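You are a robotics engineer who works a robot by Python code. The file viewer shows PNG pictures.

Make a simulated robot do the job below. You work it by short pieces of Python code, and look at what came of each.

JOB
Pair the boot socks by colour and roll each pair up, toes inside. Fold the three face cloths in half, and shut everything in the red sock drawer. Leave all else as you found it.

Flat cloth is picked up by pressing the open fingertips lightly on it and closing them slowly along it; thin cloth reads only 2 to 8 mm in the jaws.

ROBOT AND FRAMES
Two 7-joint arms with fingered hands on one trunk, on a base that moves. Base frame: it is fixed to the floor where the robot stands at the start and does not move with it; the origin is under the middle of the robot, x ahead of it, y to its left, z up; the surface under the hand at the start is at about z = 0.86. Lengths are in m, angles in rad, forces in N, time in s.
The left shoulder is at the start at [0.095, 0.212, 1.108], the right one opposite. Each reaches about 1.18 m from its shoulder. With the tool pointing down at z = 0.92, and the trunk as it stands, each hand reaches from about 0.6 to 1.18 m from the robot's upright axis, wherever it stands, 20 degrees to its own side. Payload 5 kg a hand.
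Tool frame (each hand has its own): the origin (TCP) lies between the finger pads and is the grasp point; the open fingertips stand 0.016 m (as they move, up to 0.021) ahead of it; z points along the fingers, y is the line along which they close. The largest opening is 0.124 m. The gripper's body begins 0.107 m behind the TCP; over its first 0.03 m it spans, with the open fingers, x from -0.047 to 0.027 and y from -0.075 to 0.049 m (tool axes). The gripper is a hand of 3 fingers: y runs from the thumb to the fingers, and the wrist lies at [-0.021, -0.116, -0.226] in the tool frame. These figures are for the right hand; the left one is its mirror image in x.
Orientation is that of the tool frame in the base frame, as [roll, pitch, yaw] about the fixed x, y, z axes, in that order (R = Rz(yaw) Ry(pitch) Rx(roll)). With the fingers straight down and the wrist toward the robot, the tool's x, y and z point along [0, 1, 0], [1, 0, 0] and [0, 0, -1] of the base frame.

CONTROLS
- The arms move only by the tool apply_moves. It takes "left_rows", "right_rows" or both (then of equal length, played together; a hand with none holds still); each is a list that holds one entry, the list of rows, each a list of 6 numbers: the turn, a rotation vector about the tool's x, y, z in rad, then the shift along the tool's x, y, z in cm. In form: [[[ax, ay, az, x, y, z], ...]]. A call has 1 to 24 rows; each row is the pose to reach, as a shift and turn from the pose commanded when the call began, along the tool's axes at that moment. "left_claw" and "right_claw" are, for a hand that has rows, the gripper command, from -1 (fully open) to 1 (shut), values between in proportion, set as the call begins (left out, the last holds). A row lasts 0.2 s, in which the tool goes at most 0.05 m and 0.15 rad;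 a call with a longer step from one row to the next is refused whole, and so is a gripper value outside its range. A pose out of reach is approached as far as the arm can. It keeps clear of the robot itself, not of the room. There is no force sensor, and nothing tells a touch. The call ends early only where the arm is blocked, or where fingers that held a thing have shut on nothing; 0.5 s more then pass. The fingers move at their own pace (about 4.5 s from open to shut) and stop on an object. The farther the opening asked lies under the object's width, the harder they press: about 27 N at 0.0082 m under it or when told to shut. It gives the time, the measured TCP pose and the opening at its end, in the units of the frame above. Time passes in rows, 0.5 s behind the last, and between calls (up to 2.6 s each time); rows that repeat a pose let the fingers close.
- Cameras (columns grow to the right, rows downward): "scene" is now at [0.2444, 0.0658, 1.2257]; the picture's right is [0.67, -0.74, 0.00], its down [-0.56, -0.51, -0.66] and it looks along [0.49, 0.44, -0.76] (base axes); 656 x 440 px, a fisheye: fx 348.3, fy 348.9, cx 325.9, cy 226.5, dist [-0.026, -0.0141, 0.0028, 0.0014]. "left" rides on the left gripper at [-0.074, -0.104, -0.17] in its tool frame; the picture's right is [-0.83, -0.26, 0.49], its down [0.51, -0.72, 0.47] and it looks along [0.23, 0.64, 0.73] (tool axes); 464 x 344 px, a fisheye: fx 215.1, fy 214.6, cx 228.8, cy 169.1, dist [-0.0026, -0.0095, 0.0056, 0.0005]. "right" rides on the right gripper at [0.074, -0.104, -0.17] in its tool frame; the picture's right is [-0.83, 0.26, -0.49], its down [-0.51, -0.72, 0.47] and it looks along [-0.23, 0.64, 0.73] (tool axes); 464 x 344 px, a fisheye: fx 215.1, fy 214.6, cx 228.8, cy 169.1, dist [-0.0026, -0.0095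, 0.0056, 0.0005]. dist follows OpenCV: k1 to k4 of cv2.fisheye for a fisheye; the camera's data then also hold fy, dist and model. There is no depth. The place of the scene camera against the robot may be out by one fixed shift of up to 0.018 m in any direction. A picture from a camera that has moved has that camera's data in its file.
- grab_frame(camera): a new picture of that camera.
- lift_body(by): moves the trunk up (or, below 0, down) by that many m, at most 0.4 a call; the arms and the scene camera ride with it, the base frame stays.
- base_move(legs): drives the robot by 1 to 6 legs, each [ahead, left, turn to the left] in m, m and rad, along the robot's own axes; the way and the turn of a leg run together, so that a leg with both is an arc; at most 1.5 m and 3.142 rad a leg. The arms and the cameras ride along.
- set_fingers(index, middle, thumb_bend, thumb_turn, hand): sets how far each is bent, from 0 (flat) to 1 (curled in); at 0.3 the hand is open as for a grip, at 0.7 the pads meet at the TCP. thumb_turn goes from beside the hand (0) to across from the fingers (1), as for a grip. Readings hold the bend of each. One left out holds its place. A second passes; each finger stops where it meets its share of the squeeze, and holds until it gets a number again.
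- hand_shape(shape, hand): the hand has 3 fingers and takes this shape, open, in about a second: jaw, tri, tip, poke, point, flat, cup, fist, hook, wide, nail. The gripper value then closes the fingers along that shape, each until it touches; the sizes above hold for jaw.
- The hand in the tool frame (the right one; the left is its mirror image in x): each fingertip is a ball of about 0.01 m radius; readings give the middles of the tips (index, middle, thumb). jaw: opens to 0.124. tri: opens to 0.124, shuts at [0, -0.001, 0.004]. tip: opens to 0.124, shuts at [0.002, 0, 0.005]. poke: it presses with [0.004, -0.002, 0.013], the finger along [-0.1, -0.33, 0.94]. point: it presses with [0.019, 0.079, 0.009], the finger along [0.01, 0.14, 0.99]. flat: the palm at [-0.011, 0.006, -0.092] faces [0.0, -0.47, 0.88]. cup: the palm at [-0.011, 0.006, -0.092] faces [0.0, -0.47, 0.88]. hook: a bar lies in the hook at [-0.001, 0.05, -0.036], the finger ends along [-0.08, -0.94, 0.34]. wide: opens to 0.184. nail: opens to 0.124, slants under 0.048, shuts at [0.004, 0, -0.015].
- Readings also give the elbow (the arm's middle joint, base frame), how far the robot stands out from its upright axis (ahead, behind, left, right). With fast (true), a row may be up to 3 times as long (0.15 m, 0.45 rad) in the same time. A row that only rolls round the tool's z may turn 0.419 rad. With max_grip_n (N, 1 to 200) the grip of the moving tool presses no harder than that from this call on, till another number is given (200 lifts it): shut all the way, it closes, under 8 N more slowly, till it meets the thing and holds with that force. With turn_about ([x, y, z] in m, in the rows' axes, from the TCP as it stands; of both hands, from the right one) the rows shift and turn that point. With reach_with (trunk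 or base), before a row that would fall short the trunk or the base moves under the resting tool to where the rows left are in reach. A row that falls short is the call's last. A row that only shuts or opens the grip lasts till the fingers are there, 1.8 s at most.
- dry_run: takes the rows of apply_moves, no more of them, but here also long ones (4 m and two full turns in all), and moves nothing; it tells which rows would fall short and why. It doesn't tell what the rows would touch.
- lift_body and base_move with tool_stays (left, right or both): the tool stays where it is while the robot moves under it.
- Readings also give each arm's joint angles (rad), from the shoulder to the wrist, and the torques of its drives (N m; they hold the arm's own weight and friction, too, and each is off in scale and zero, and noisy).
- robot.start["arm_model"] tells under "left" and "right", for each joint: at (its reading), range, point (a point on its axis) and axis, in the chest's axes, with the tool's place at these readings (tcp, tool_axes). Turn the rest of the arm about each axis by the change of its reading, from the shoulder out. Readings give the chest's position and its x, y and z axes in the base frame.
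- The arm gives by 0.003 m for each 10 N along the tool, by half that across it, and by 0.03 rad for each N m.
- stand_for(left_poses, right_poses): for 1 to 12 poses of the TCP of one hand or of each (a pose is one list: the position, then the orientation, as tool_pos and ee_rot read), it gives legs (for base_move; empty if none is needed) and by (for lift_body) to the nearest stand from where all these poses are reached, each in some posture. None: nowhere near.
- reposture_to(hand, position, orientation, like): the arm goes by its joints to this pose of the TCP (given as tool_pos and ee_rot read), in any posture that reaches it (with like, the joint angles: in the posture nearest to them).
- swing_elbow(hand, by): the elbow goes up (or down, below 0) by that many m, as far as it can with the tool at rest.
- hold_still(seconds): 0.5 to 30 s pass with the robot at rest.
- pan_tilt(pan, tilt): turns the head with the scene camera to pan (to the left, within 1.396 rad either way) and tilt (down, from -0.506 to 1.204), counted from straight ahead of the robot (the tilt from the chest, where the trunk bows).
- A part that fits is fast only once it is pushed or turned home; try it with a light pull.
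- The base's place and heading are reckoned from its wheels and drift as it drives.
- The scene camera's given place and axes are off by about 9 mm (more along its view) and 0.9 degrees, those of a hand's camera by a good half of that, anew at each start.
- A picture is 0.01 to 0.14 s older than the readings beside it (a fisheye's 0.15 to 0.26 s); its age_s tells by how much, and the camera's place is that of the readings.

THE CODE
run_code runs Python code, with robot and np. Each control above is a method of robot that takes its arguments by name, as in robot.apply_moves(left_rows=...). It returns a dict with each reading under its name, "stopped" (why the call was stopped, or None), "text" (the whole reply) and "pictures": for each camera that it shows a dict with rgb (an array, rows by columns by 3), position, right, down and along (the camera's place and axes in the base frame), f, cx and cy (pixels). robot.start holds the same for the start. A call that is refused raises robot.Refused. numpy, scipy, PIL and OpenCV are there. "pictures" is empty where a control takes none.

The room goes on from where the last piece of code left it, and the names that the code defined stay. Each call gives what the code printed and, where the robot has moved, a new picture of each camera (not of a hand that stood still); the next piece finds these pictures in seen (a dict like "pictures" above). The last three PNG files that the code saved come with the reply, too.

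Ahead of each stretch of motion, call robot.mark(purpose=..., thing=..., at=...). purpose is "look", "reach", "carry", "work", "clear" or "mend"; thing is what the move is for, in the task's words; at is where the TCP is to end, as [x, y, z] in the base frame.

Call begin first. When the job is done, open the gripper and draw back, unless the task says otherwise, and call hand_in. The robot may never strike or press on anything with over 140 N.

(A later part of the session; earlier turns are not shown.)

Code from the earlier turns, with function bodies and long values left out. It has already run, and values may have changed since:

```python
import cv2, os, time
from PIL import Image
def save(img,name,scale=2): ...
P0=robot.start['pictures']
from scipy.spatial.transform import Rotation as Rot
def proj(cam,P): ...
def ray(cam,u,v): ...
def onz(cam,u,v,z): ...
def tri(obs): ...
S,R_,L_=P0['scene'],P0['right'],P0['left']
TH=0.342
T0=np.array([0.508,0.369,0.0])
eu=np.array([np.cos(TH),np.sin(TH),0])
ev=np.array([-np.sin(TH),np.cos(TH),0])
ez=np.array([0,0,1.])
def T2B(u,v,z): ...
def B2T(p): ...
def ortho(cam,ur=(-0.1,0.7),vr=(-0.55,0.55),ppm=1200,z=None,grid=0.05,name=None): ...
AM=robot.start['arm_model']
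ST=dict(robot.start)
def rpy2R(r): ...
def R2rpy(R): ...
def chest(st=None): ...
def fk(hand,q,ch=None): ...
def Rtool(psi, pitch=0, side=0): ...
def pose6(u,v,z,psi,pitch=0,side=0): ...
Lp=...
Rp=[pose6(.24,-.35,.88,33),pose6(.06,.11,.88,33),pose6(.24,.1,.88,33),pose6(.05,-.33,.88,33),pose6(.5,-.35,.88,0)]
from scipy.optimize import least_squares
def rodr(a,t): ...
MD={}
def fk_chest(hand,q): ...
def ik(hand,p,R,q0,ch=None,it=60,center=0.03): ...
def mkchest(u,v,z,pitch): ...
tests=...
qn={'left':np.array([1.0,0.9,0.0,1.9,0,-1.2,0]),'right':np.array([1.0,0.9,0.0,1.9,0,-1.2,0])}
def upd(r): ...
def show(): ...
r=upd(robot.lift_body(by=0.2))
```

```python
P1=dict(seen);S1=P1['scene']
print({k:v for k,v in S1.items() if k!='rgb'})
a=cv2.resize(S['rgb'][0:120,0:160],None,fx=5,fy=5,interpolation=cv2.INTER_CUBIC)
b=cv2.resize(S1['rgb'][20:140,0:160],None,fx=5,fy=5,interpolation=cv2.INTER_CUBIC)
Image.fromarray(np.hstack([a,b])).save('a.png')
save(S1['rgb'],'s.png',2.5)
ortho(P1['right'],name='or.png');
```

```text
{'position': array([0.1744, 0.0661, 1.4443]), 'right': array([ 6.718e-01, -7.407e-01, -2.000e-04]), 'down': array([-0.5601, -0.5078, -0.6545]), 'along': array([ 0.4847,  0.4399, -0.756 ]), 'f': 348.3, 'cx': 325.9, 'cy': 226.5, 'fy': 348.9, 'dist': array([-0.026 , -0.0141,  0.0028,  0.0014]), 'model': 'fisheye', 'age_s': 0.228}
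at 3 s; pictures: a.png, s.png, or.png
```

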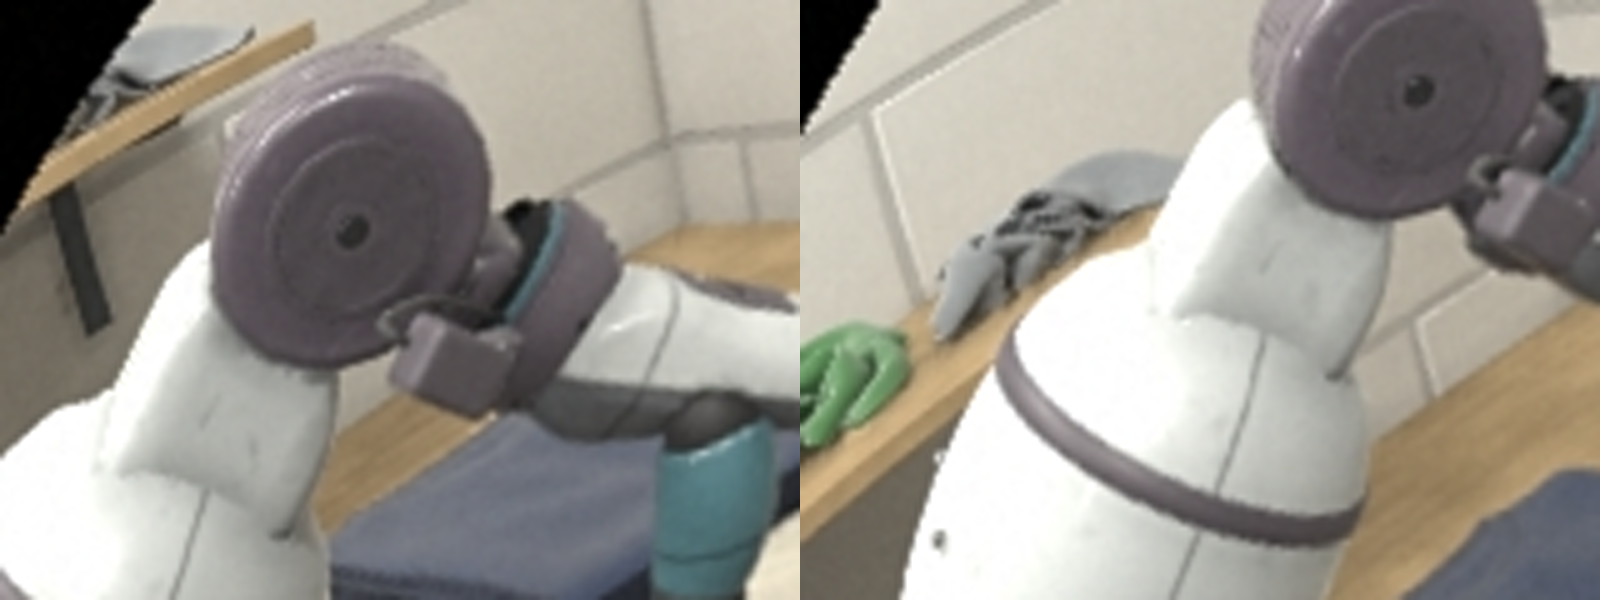

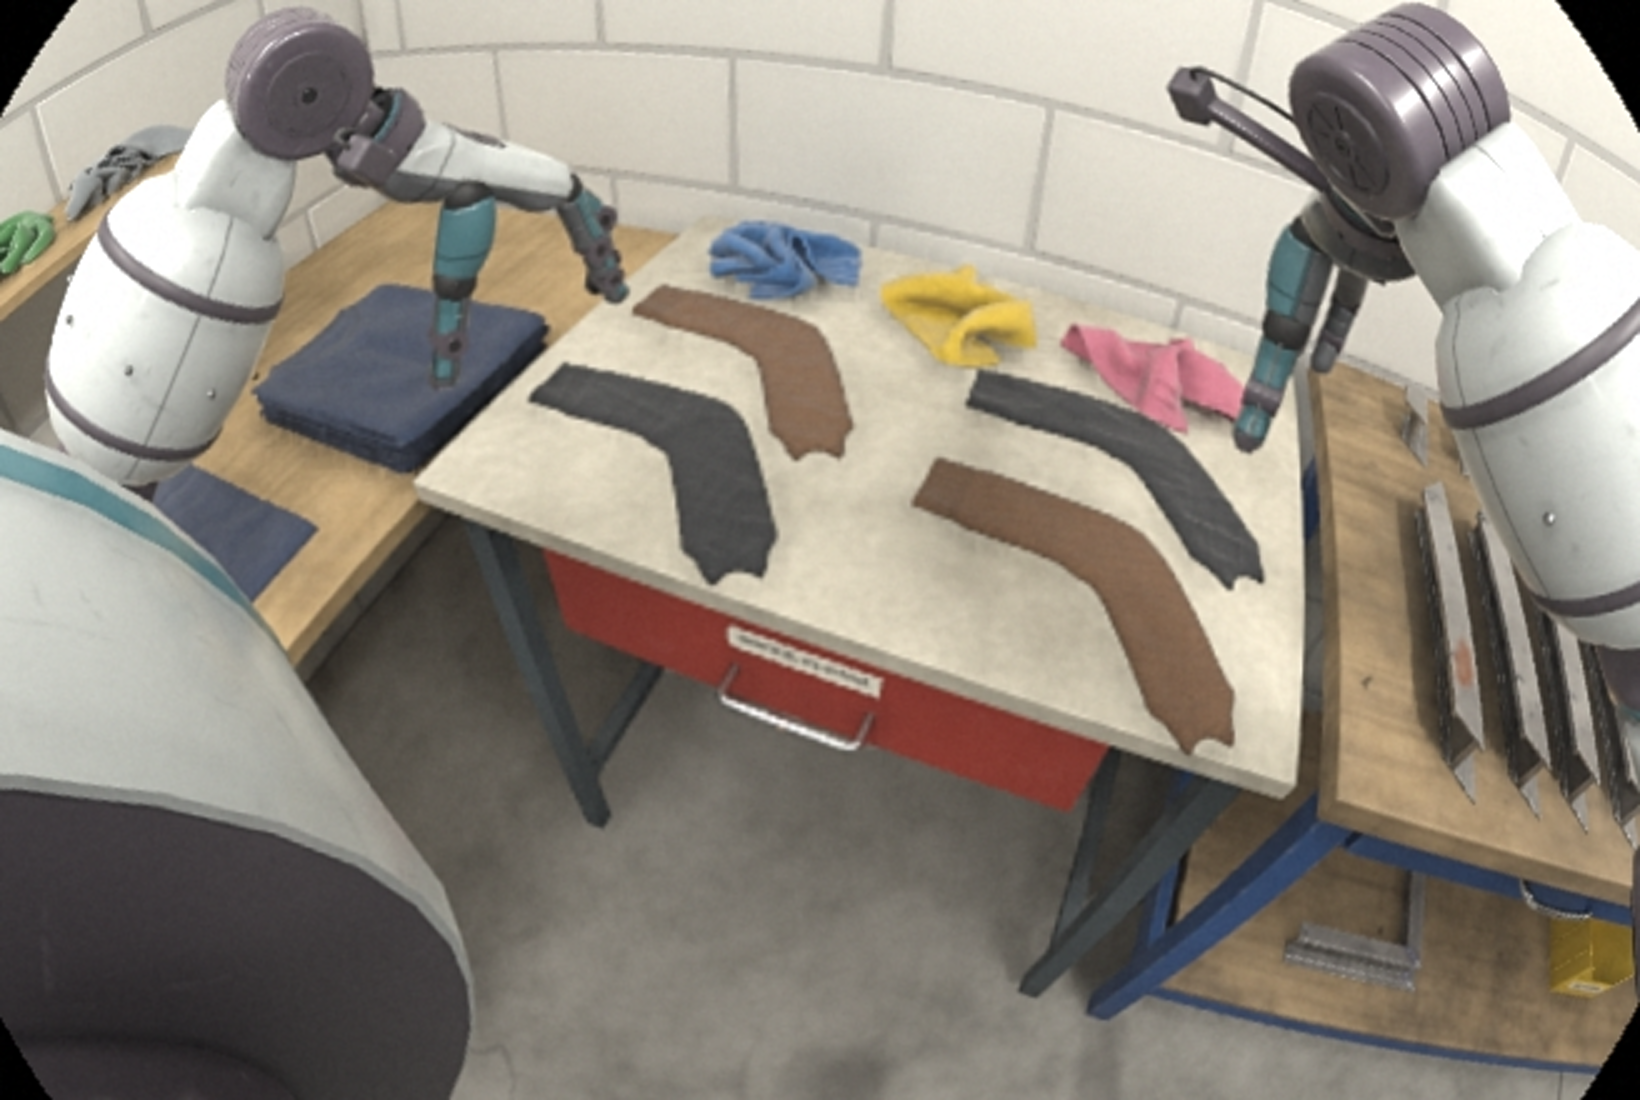

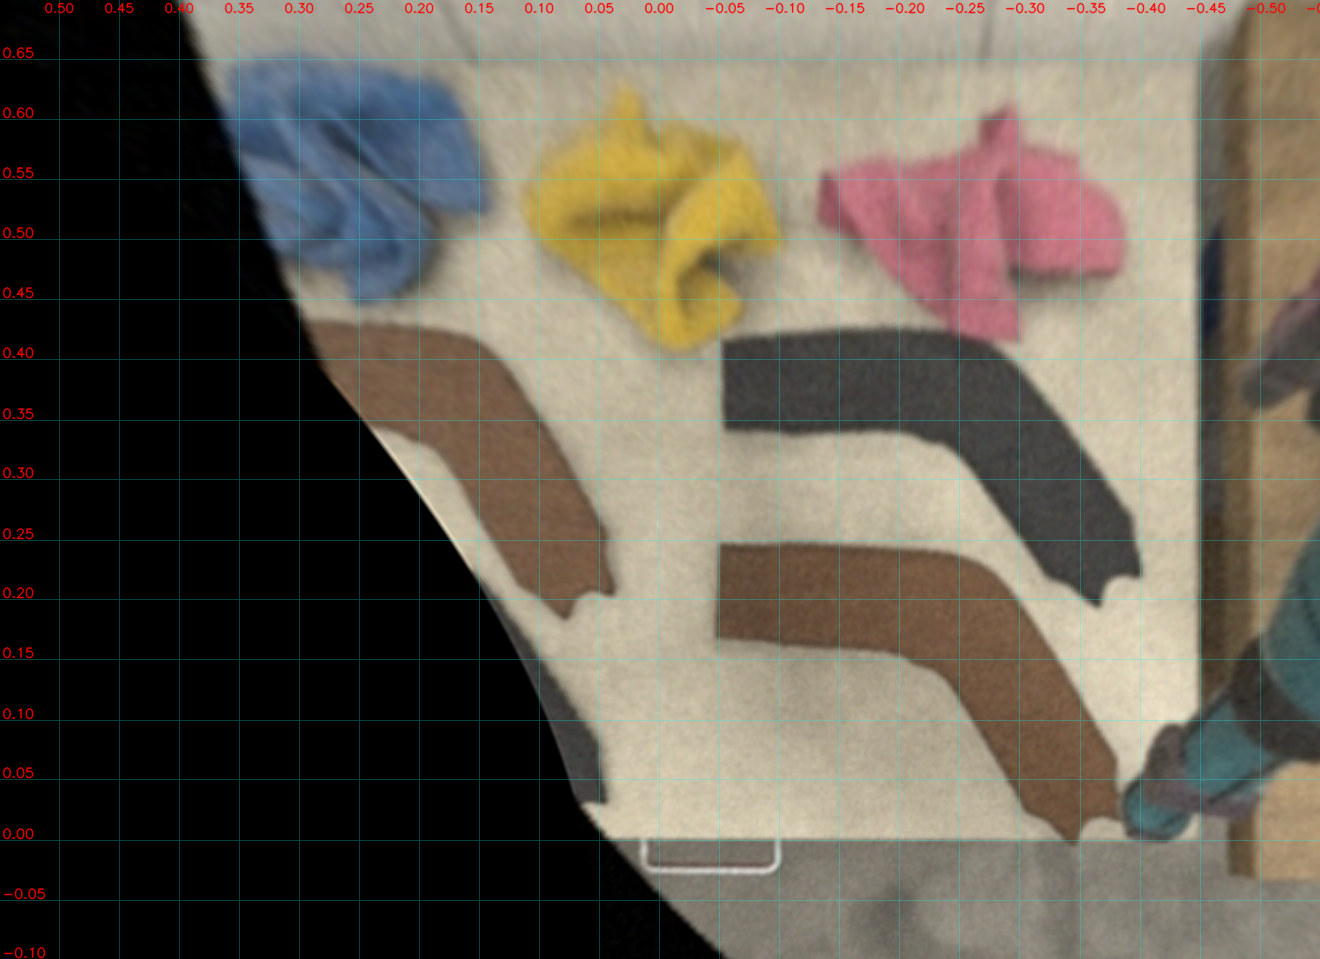

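```python
def line_vz(obs):
    A=[];b=[]
    for c,u,v in obs:
        d=ray(c,u,v);dv,dz=d@ev,d[2];p=B2T(c['position']);n=np.array([-dz,dv])/np.hypot(dv,dz);A.append(n);b.append(n@p[1:])
    return np.linalg.lstsq(np.array(A),np.array(b),rcond=None)[0]
print('shelf',line_vz([(S,4,42),(S,63,8.4),(S1,0,127.6),(S1,30,103)]))
print('left wall', B2T(onz(S1,290/2.5,268/2.5,0.83)),B2T(onz(S1,385/2.5,203/2.5,0.83)))
print('left bench', B2T(onz(S1,290/2.5,650/2.5,0.83)),B2T(onz(S1,415/2.5,503/2.5,0.83)))
def mark_tips(cam,st,hands=('left','right'),scale=3,crop=None):
    im=cv2.resize(cam['rgb'],None,fx=scale,fy=scale,interpolation=cv2.INTER_CUBIC)
    for h in hands:
        p=np.array(st[h+'_tool_pos']);R=rpy2R(st[h+'_ee_rot'])
        for t in st[h+'_fingertips']:
            P=p+R@np.array(t);uv=(proj(cam,P)+.5)*scale;rad=0.01/np.linalg.norm(P-cam['position'])*cam['f']*scale
            cv2.circle(im,(int(uv[0]),int(uv[1])),int(rad),(255,0,0),1,cv2.LINE_AA)
    return im
Image.fromarray(mark_tips(S1,ST)[250:700,400:1750]).save('a.png')
Image.fromarray(np.hstack([mark_tips(P1['left'],ST,['left'])[300:950,450:950],mark_tips(P1['right'],ST,['right'])[300:950,500:1000]])).save('b.png')
```

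```text
shelf [0.89158946 1.17797295]
left wall [0.36574691 1.17311746 0.83      ] [0.61389   1.1592281 0.83     ]
left bench [-0.22577482  0.46883613  0.83      ] [-0.00826358  0.46787827  0.83      ]
at 3 s; pictures: a.png, b.png
```

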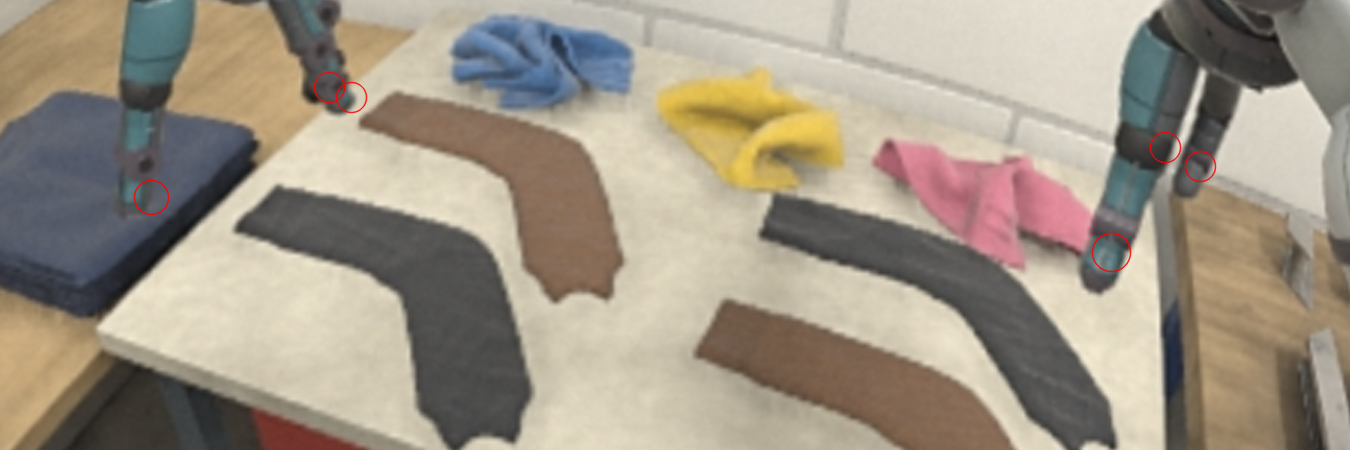

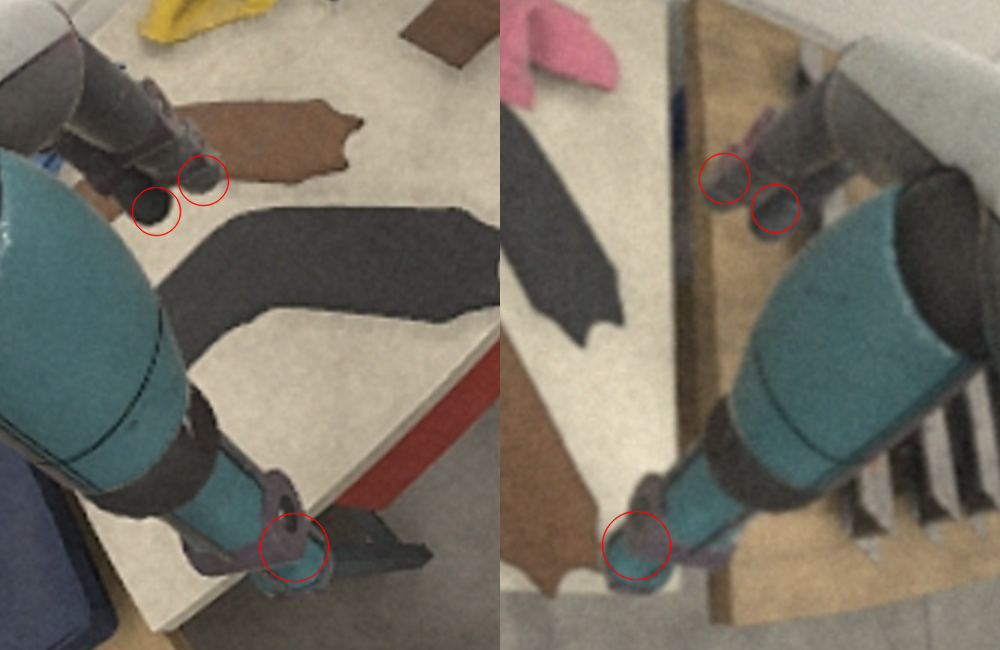

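```python
def leg_to(u,v,head):
    x,y,h=ST['robot x, y, heading'];d=T2B(u,v,0)[:2]-[x,y]
    d=np.array([[np.cos(h),np.sin(h)],[-np.sin(h),np.cos(h)]])@d;t=head-h
    if abs(t)>1e-3:
        V=np.array([[np.sin(t),-(1-np.cos(t))],[1-np.cos(t),np.sin(t)]])/t;d=np.linalg.solve(V,d)
    return [float(d[0]),float(d[1]),float(t)]
lg=leg_to(-0.47,0.0,TH);print(lg)
robot.mark(purpose='reach',thing='brown boot sock',at=list(T2B(0.23,0.12,1.153)))
r=upd(robot.base_move(legs=[lg]));show();print(ST['robot x, y, heading'],B2T(ST['robot x, y, heading'][:2]+[0]))
robot.mark(purpose='look',thing='socks and cloths on the table',at=ST['right_tool_pos'])
r=upd(robot.pan_tilt(pan=0.0,tilt=0.6));print(ST['head pan, tilt'])
```

```text
[0.10399566197510696, 0.19759402612141486, 0.342]
left T [-0.0432  0.5436  1.1202] w 0.1238 elbow [-0.49  0.61  1.05] q [-0.014, 0.92, 0.956, 2.295, 1.225, -1.681, 0.162]
right T [0.228  0.105  1.1542] w 0.1238 elbow [ 0.03 -0.3   1.17] q [1.574, 0.216, -1.023, 1.829, 0.641, -1.913, 1.155]
[0.0664, 0.209, 0.329] [-0.4696846  -0.00263348  0.        ]
[0.0, 0.599]
at 7 s; pictures: scene, right, left
```

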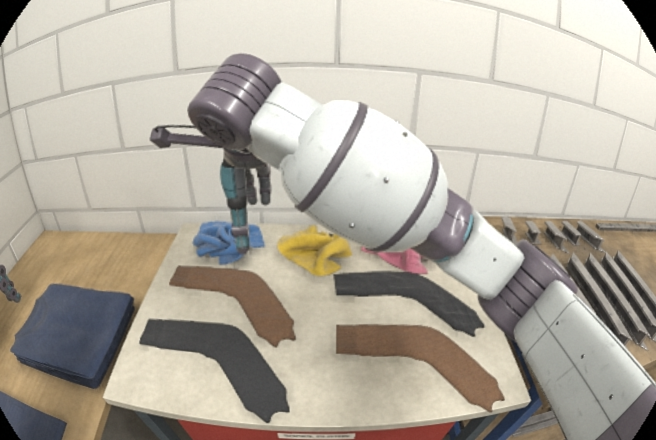

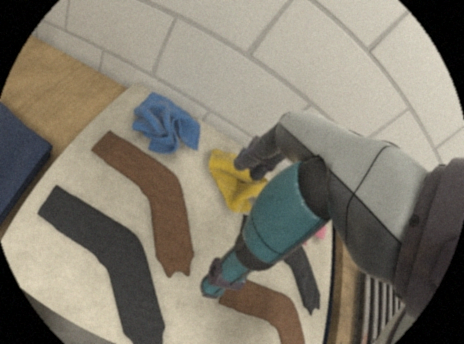

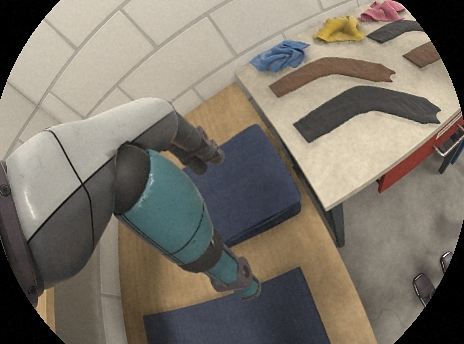

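```python
P2=dict(seen);ST2=dict(ST)
from scipy.spatial import cKDTree
def rays(cam,uv):
    uv=np.asarray(uv,float);x=(uv[...,0]-cam['cx'])/cam['f'];y=(uv[...,1]-cam['cy'])/cam['fy'];td=np.hypot(x,y);k=cam['dist'];th=td.copy()
    for _ in range(6):
        th-=(th*(1+k[0]*th**2+k[1]*th**4+k[2]*th**6+k[3]*th**8)-td)/(1+3*k[0]*th**2+5*k[1]*th**4+7*k[2]*th**6+9*k[3]*th**8)
    s=np.sin(th)/np.maximum(td,1e-9)
    return (x*s)[...,None]*cam['right']+(y*s)[...,None]*cam['down']+np.cos(th)[...,None]*cam['along']
def plane(cam,uv,z):
    d=rays(cam,uv);return cam['position']+d*((z-cam['position'][2])/d[...,2])[...,None]
def sock_contours(cam):
    k=4;im=cv2.GaussianBlur(cv2.resize(cam['rgb'],None,fx=k,fy=k,interpolation=cv2.INTER_CUBIC),(0,0),2).astype(np.float32)
    g=im.mean(2);H,W=g.shape
    ker=cv2.getStructuringElement(cv2.MORPH_RECT,(19,19));mx=cv2.dilate(g,ker);mn=cv2.erode(g,ker)
    m=(g<(mx+mn)/2).astype(np.uint8)
    edge=(m-cv2.erode(m,np.ones((3,3),np.uint8)))>0
    edge&=(mx-mn>45)
    ys,xs=np.nonzero(edge);uv=np.stack([(xs+.5)/k-.5,(ys+.5)/k-.5],1)
    T=(plane(cam,uv,0.862)-T0)@np.stack([eu,ev,ez],1)
    ok=(T[:,0]>0.025)&(T[:,0]<0.41)&(abs(T[:,1])<0.43)&(rays(cam,uv)[:,2]<-0.3)&(np.hypot(uv[:,0]-cam['cx'],uv[:,1]-cam['cy'])<cam['f']*1.0)
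    return uv[ok]
views=[(n,i,P[n]) for i,P in enumerate((P0,P1,P2)) for n in('scene','right','left')]
CT=[sock_contours(c) for n,i,c in views]
def corr(cam,x):
    c=dict(cam);M=np.stack([cam['right'],cam['down'],cam['along']],1);M2=M@Rot.from_rotvec(x[:3]).as_matrix()
    c['right'],c['down'],c['along']=M2.T;c['position']=cam['position']+M@x[3:6];return c
def drift(c,x):
    R=Rot.from_rotvec([0,0,x[2]]).as_matrix();c=dict(c);o=np.array([0.066,0.209,0])
    for k in('right','down','along'):c[k]=R@c[k]
    c['position']=o+R@(c['position']-o)+[x[0],x[1],0];return c
idx={'scene':0,'right':6,'left':12}
def cams(x):
    out=[]
    for j,(n,i,c) in enumerate(views):
        c=corr(c,x[idx[n]:idx[n]+6])
        if n=='scene':c['position']=c['position']+x[22:25]
        if i==2:c=drift(c,x[18:21])
        out.append(c)
    return out
ref=3
x=np.zeros(25);x[21]=0.863
sig=np.r_[[.009]*3,[.005,.005,.008],[.005]*3,[.003,.003,.004],[.005]*3,[.003,.003,.004],.005,.005,.01,.02,[.008]*3]
x0=x.copy()
# fingertip balls seen (pixels): camera view index, hand, tip, u, v
tipobs=[(4,'right',0,(500+722-500+.5)/3-.5,(300+190+.5)/3-.5),(4,'right',1,(500+773-500+.5)/3-.5,(300+218+.5)/3-.5),
        (5,'left',0,(450+200+.5)/3-.5,(300+173+.5)/3-.5),(5,'left',1,(450+152+.5)/3-.5,(300+205+.5)/3-.5),
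        (3,'left',0,(400+342)/3-.5,(250+99)/3-.5),(3,'right',1,(400+1189)/3-.5,(250+181)/3-.5),(3,'right',2,(400+1101)/3-.5,(250+271)/3-.5),(3,'left',2,(400+137)/3-.5,(250+200)/3-.5)]
ST1={'left_tool_pos':[0.422,0.5534,1.1201],'left_ee_rot':[-3.138,0.004,1.576],'right_tool_pos':[0.6989,0.1185,1.153],'right_ee_rot':[-3.138,-0.002,1.572]}
def tipB(st,h,i,tips=None): return np.array(st[h+'_tool_pos'])+rpy2R(st[h+'_ee_rot'])@np.array((tips or st)[h+'_fingertips'][i])
for gate in(0.035,0.025,0.015,0.01,0.006,0.004,0.004,0.003):
    C=cams(x);Pr=plane(C[ref],CT[ref],x[21])[:,:2];tr=cKDTree(Pr);M=[]
    _,nb=tr.query(Pr,12);D=Pr[nb]-Pr[nb].mean(1,keepdims=True);N=np.linalg.svd(D)[2][:,1]
    for j in range(9):
        if j==ref:continue
        uv=CT[j][::6];p=plane(C[j],uv,x[21])[:,:2];d,ii=tr.query(p);ok=d<gate;M.append((j,uv[ok],ii[ok]))
    def res(x):
        C=cams(x);Pr=plane(C[ref],CT[ref],x[21])[:,:2];out=[]
        for j,uv,ii in M:
            p=plane(C[j],uv,x[21]);dist=np.linalg.norm(p-C[j]['position'],axis=1);s=(C[j]['position'][2]-x[21])/dist
            out.append(((p[:,:2]-Pr[ii])*N[ii]).sum(1)/(dist/s/C[j]['f']*3.5))
        for j,h,i,u,v in tipobs: out.append((proj(C[j],tipB(ST1,h,i,ST))-[u,v])/(2.0 if j==3 else 1.2))
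        out.append((x-x0)/sig);return np.concatenate(out)
    o=least_squares(res,x,x_scale=sig);x=o.x
    print(gate,round(o.cost,1),[len(m[1]) for m in M],x[21].round(4))
print(x.round(4));XC=x.copy()
```

```text
0.035 3729.6 [1275, 860, 942, 650, 753, 1147, 992, 529] 0.8624
0.025 944.2 [1226, 842, 801, 650, 707, 1090, 950, 566] 0.8622
0.015 252.7 [1156, 813, 673, 643, 631, 1073, 932, 545] 0.8626
0.01 109.4 [1084, 784, 691, 640, 692, 1062, 923, 538] 0.8631
0.006 55.6 [1001, 770, 644, 635, 655, 1044, 914, 479] 0.8633
0.004 40.7 [951, 760, 556, 629, 591, 1040, 907, 453] 0.8635
0.004 40.9 [954, 760, 541, 629, 608, 1040, 907, 458] 0.8637
0.003 35.6 [912, 753, 485, 627, 523, 1039, 889, 431] 0.8639
[ 1.240e-02  2.150e-02 -1.720e-02  3.100e-03  3.300e-03 -9.300e-03
  4.400e-03 -1.900e-03  2.900e-03  1.300e-03 -3.200e-03 -6.200e-03
 -1.190e-02  2.500e-03  1.400e-03  4.000e-04 -5.000e-04  2.900e-03
  2.100e-03  3.600e-03  3.300e-03  8.639e-01  3.100e-03  1.110e-02
 -1.030e-02]
at 7 s; pictures: none, as the robot has not moved
```

```python
def cams(x):
    out=[]
    for j,(n,i,c) in enumerate(views):
        c=corr(c,x[idx[n]:idx[n]+6])
        if n=='scene':c['position']=c['position']+Rot.from_rotvec([0,0,0.329*(i==2)]).apply(x[22:25])
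        if i==2:c=drift(c,x[18:21])
        out.append(c)
    return out
o=least_squares(res,x,x_scale=sig);x=o.x;print(o.cost,x.round(4));XC=x.copy()
def fix(n,cam):
    c=corr(cam,XC[idx[n]:idx[n]+6])
    if n=='scene':c['position']=c['position']+Rot.from_rotvec([0,0,ST['robot x, y, heading'][2]]).apply(XC[22:25])
    return c
def cam(n): return fix(n,seen[n])
ortho(cam('scene'),z=0.862,name='os.png');ortho(cam('right'),z=0.862,name='or.png');
```

```text
34.93405488939523 [ 1.290e-02  2.190e-02 -1.630e-02  2.100e-03  3.300e-03 -5.000e-03
  3.800e-03 -1.700e-03  3.800e-03  1.100e-03 -3.300e-03 -6.300e-03
 -1.160e-02  2.100e-03  2.100e-03  4.000e-04 -4.000e-04  3.100e-03
  2.700e-03  3.900e-03  3.000e-03  8.638e-01  1.500e-03  8.700e-03
 -7.400e-03]
at 7 s; pictures: os.png, or.png
```

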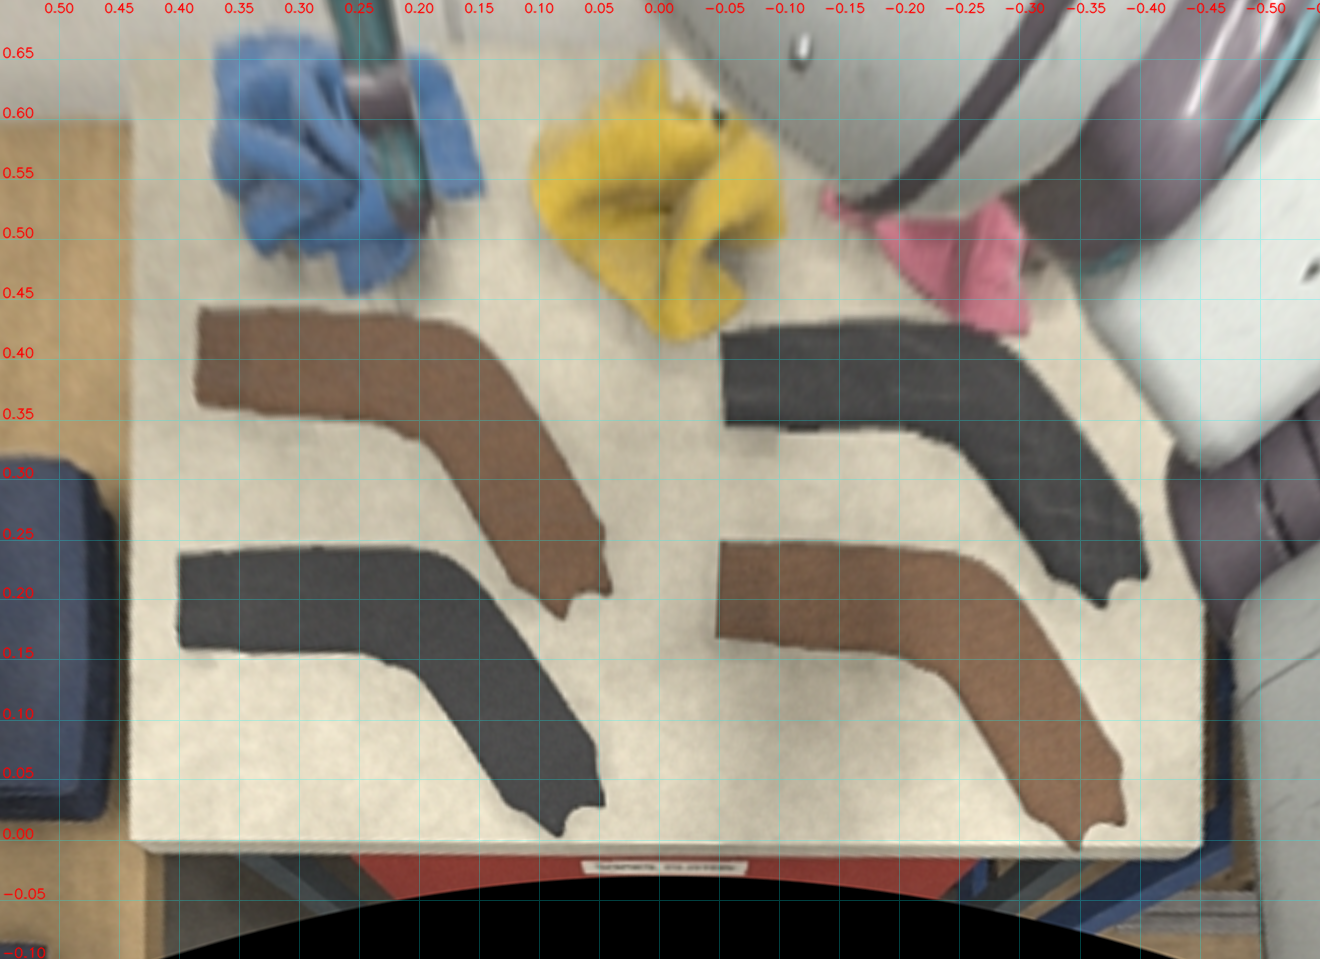

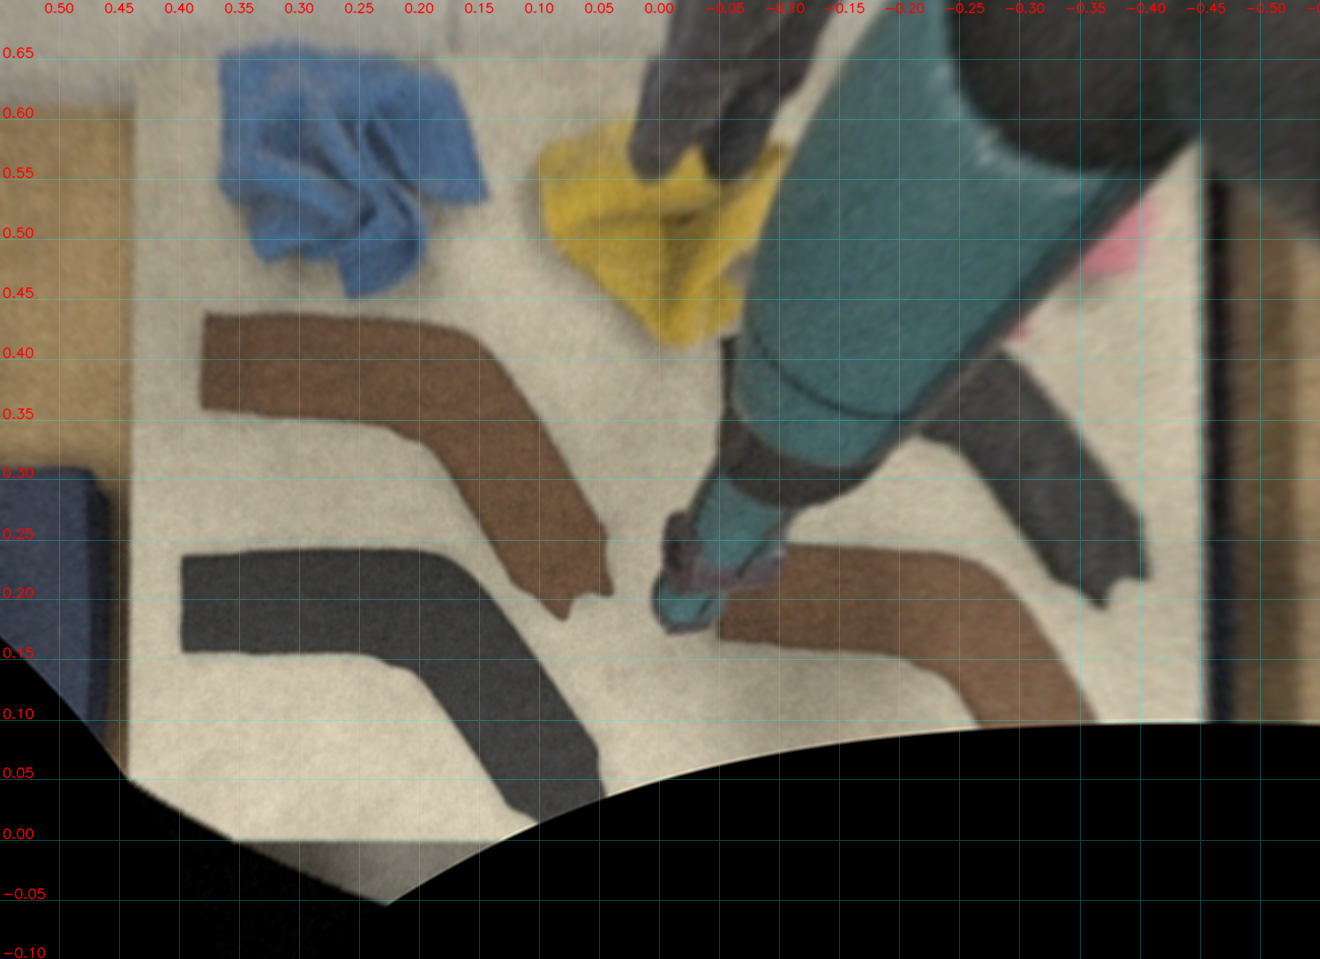

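```python
from scipy.spatial.transform import RotationSpline, Slerp
from scipy.interpolate import PchipInterpolator
CMD={}
def sync(hands=('left','right')):
    for h in hands: CMD[h]=(np.array(ST[h+'_tool_pos'],float),rpy2R(ST[h+'_ee_rot']))
sync()
def W(u,v,z,psi,pitch=0,side=0): return (T2B(u,v,z),Rtool(psi,pitch,side))
def claw(w): return float(np.clip(1-w/0.062,-1,1))
TIPLOG=[]
def plan(wps,step=0.04,rstep=0.13,nmin=1,ease=True,smooth=True):
    """wps: {hand:[pose,...]} same count per hand; returns {hand:[pose per row]}"""
    hs=list(wps);K=len(wps[hs[0]]);full={h:[CMD[h]]+list(wps[h]) for h in hs}
    seg=[max(max(np.linalg.norm(full[h][i+1][0]-full[h][i][0])/step,Rot.from_matrix(full[h][i][1].T@full[h][i+1][1]).magnitude()/rstep) for h in hs)+1e-4 for i in range(K)]
    t=np.r_[0,np.cumsum(seg)];td=np.unique(np.r_[np.linspace(0,t[-1],400),t]);D={}
    for h in hs:
        P=np.array([p for p,_ in full[h]]);Rs=Rot.from_matrix([R for _,R in full[h]])
        if smooth and K>1:
            Pt=np.array([B2T(p) for p in P]);f=PchipInterpolator(t,Pt);pf=lambda s,f=f:T0+f(s)@np.stack([eu,ev,ez])
        else: pf=lambda s,P=P:np.stack([np.interp(s,t,P[:,i]) for i in range(3)],-1)
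        D[h]=(pf,Slerp(t,Rs))
    ds=np.zeros(len(td)-1)
    for h in hs:
        P=D[h][0](td);Rs=D[h][1](td)
        ds=np.maximum(ds,np.maximum(np.linalg.norm(np.diff(P,axis=0),axis=1)/step,(Rs[:-1].inv()*Rs[1:]).magnitude()/rstep))
    s=np.r_[0,np.cumsum(ds+1e-9)];n=max(nmin,int(np.ceil(s[-1]-1e-3)))
    wts=np.ones(n)
    if ease and s[-1]>2.5:
        n=max(nmin,int(np.ceil(s[-1]+1)));wts=np.ones(n);wts[0]=wts[-1]=0.5
    tt=np.clip(np.interp(np.cumsum(wts)/wts.sum()*s[-1],s,td),0,t[-1])
    return {h:list(zip(D[h][0](tt),D[h][1](tt).as_matrix())) for h in hs}
def torows(h,poses):
    p0,R0=CMD[h]
    return [[[float(a) for a in np.r_[Rot.from_matrix(R0.T@R).as_rotvec(),100*(R0.T@(p-p0))]] for p,R in poses]]
def play(rows,widths=None,**kw):
    hs=list(rows);n=len(rows[hs[0]]);nc=int(np.ceil(n/24));cuts=np.linspace(0,n,nc+1).astype(int)
    for a,b in zip(cuts[:-1],cuts[1:]):
        args={h+'_rows':torows(h,rows[h][a:b]) for h in hs}
        if a==0 and widths:
            for h,w in widths.items(): args[h+'_claw']=claw(w)
        r=upd(robot.apply_moves(**args,**kw))
        for h in hs: CMD[h]=rows[h][b-1];TIPLOG.append((h,ST[h+'_shape'],ST[h+'_grip_width'],ST[h+'_fingertips']))
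        errs={h:np.linalg.norm(np.array(ST[h+'_tool_pos'])-CMD[h][0]) for h in hs}
        if r.get('stopped') or max(errs.values())>0.012:
            print('short:',errs);print(r['text'][:600]);sync(hs);raise RuntimeError('move ended short')
    return r
def go(left=None,right=None,lw=None,rw=None,step=0.04,rstep=0.13,nmin=1,smooth=True,ease=True,hold=0,**kw):
    wps={h:(w if isinstance(w,list) else [w]) for h,w in(('left',left),('right',right)) if w is not None}
    rows=plan(wps,step,rstep,nmin,ease,smooth)
    for h in rows: rows[h]=rows[h]+[rows[h][-1]]*hold
    widths={h:w for h,w in(('left',lw),('right',rw)) if w is not None}
    return play(rows,widths,**kw)
def dry(left=None,right=None):
    args={h+'_rows':torows(h,(w if isinstance(w,list) else [w])) for h,w in(('left',left),('right',right)) if w is not None}
    r=robot.dry_run(**args);print(r['text'][:700]);return r
def err():
    for h in('left','right'):
        R=rpy2R(ST[h+'_ee_rot']);p=np.array(ST[h+'_tool_pos'])
        print(h,'T',B2T(p).round(4),'dev mm',((B2T(p)-B2T(CMD[h][0]))*1000).round(1),'rot',Rot.from_matrix(CMD[h][1].T@R).as_rotvec().round(3),'w',ST[h+'_grip_width'],'tips z',[round(float((p+R@np.array(t))[2]),4) for t in ST[h+'_fingertips']],'tq',ST[h+'_joint torques'])
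r=dry(left=[W(.398,.335,.90,-90),W(.39,.30,1.0,-90),W(.2,-.1,1.0,-90),W(.205,-.096,.88,-90)],right=[W(.244,.09,.90,31),W(.24,.09,1.0,31),W(.05,-.34,1.0,31),W(.05,-.34,.88,31)])
```

```text
every row is in reach
left fingertips at the last pose, as now bent (base frame): [[0.749, 0.277, 0.877], [0.772, 0.285, 0.876], [0.709, 0.415, 0.879]]
right fingertips at the last pose, as now bent (base frame): [[0.707, 0.126, 0.876], [0.727, 0.111, 0.875], [0.624, 0.01, 0.878]]
at 7 s; pictures: scene
```

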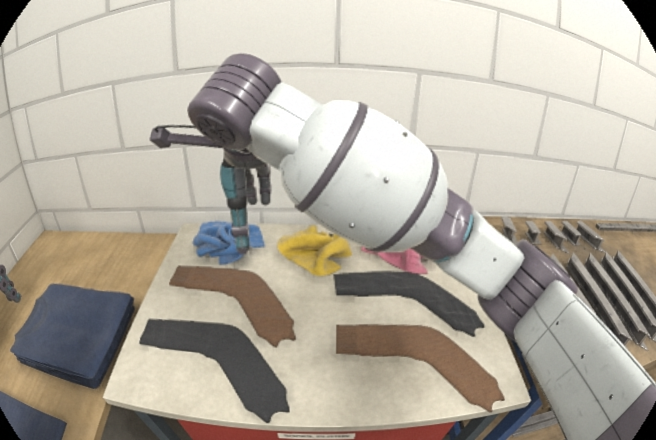

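```python
robot.mark(purpose='look',thing='socks on the table',at=ST['right_tool_pos'])
upd(robot.pan_tilt(pan=0.0,tilt=0.85))
robot.mark(purpose='reach',thing='brown boot sock',at=list(T2B(.244,.09,.895)))
go(left=[W(.33,.37,1.0,-75),W(.398,.335,.897,-90)],right=[W(.242,.092,.98,26),W(.244,.09,.897,31)],lw=0.045,rw=0.045,step=0.045,rstep=0.14)
show();err();print(ST['left_fingertips'],ST['right_fingertips'],ST['left_bend'],ST['chest position'])
```

```text
left T [0.3978 0.3338 0.8976] w 0.0439 elbow [-0.02  0.41  1.13] q [1.424, 0.492, -0.62, 0.674, 1.415, -1.623, -1.578]
right T [0.2442 0.0902 0.8969] w 0.0452 elbow [-0.05 -0.38  1.06] q [1.311, 0.398, -1.194, 1.731, 0.651, -1.229, 0.651]
left T [0.3978 0.3338 0.8976] dev mm [-0.2 -1.2  0.6] rot [-0.004  0.001  0.   ] w 0.0439 tips z [0.8923, 0.8924, 0.8948] tq [51.14, 8.44, 10.02, 8.98, 0.87, 0.0, 0.21]
right T [0.2442 0.0902 0.8969] dev mm [ 0.2  0.2 -0.1] rot [ 0.002 -0.003 -0.001] w 0.0452 tips z [0.8922, 0.8922, 0.893] tq [31.47, -1.4, 10.74, -1.23, -0.8, 0.85, -0.07]
[[-0.0074, 0.0316, 0.0054], [0.0149, 0.0318, 0.0053], [-0.0008, -0.0333, 0.0027]] [[0.008, 0.0323, 0.0046], [-0.015, 0.0319, 0.0047], [0.0001, -0.0324, 0.004]] [0.56, 0.55, 0.56, 1.0] [0.0951, 0.2167, 1.3171]
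at 12 s; pictures: scene, right, left
```

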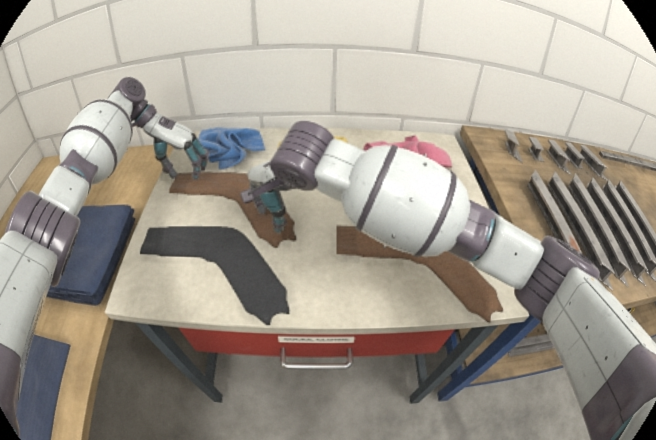

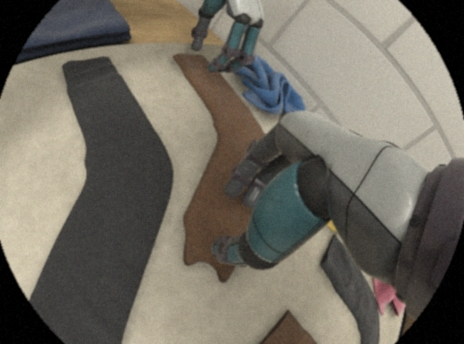

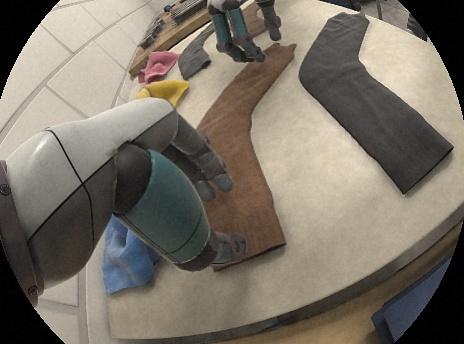

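```python
def crop(n,x0,y0,x1,y1,k=5,tips=False,src=None):
    c=src or cam(n)
    im=mark_tips(c,ST,scale=k) if tips else cv2.resize(c['rgb'],None,fx=k,fy=k,interpolation=cv2.INTER_CUBIC)
    return im[y0*k:y1*k,x0*k:x1*k]
def sv(im,name='a.png'): Image.fromarray(np.ascontiguousarray(im)).save(name)
sv(np.hstack([crop('left',150,0,330,290,4,True),crop('right',150,0,330,290,4,True)]))
a=ortho(cam('left'),ur=(0.1,0.5),vr=(0.1,0.5),ppm=1600,z=0.863);b=ortho(cam('right'),ur=(0,0.4),vr=(-0.1,0.3),ppm=1600,z=0.863)
sv(np.hstack([a,b]),'b.png')
sv(crop('left',320,100,464,220,9),'c.png')
```

```text
at 12 s; pictures: a.png, b.png, c.png
```

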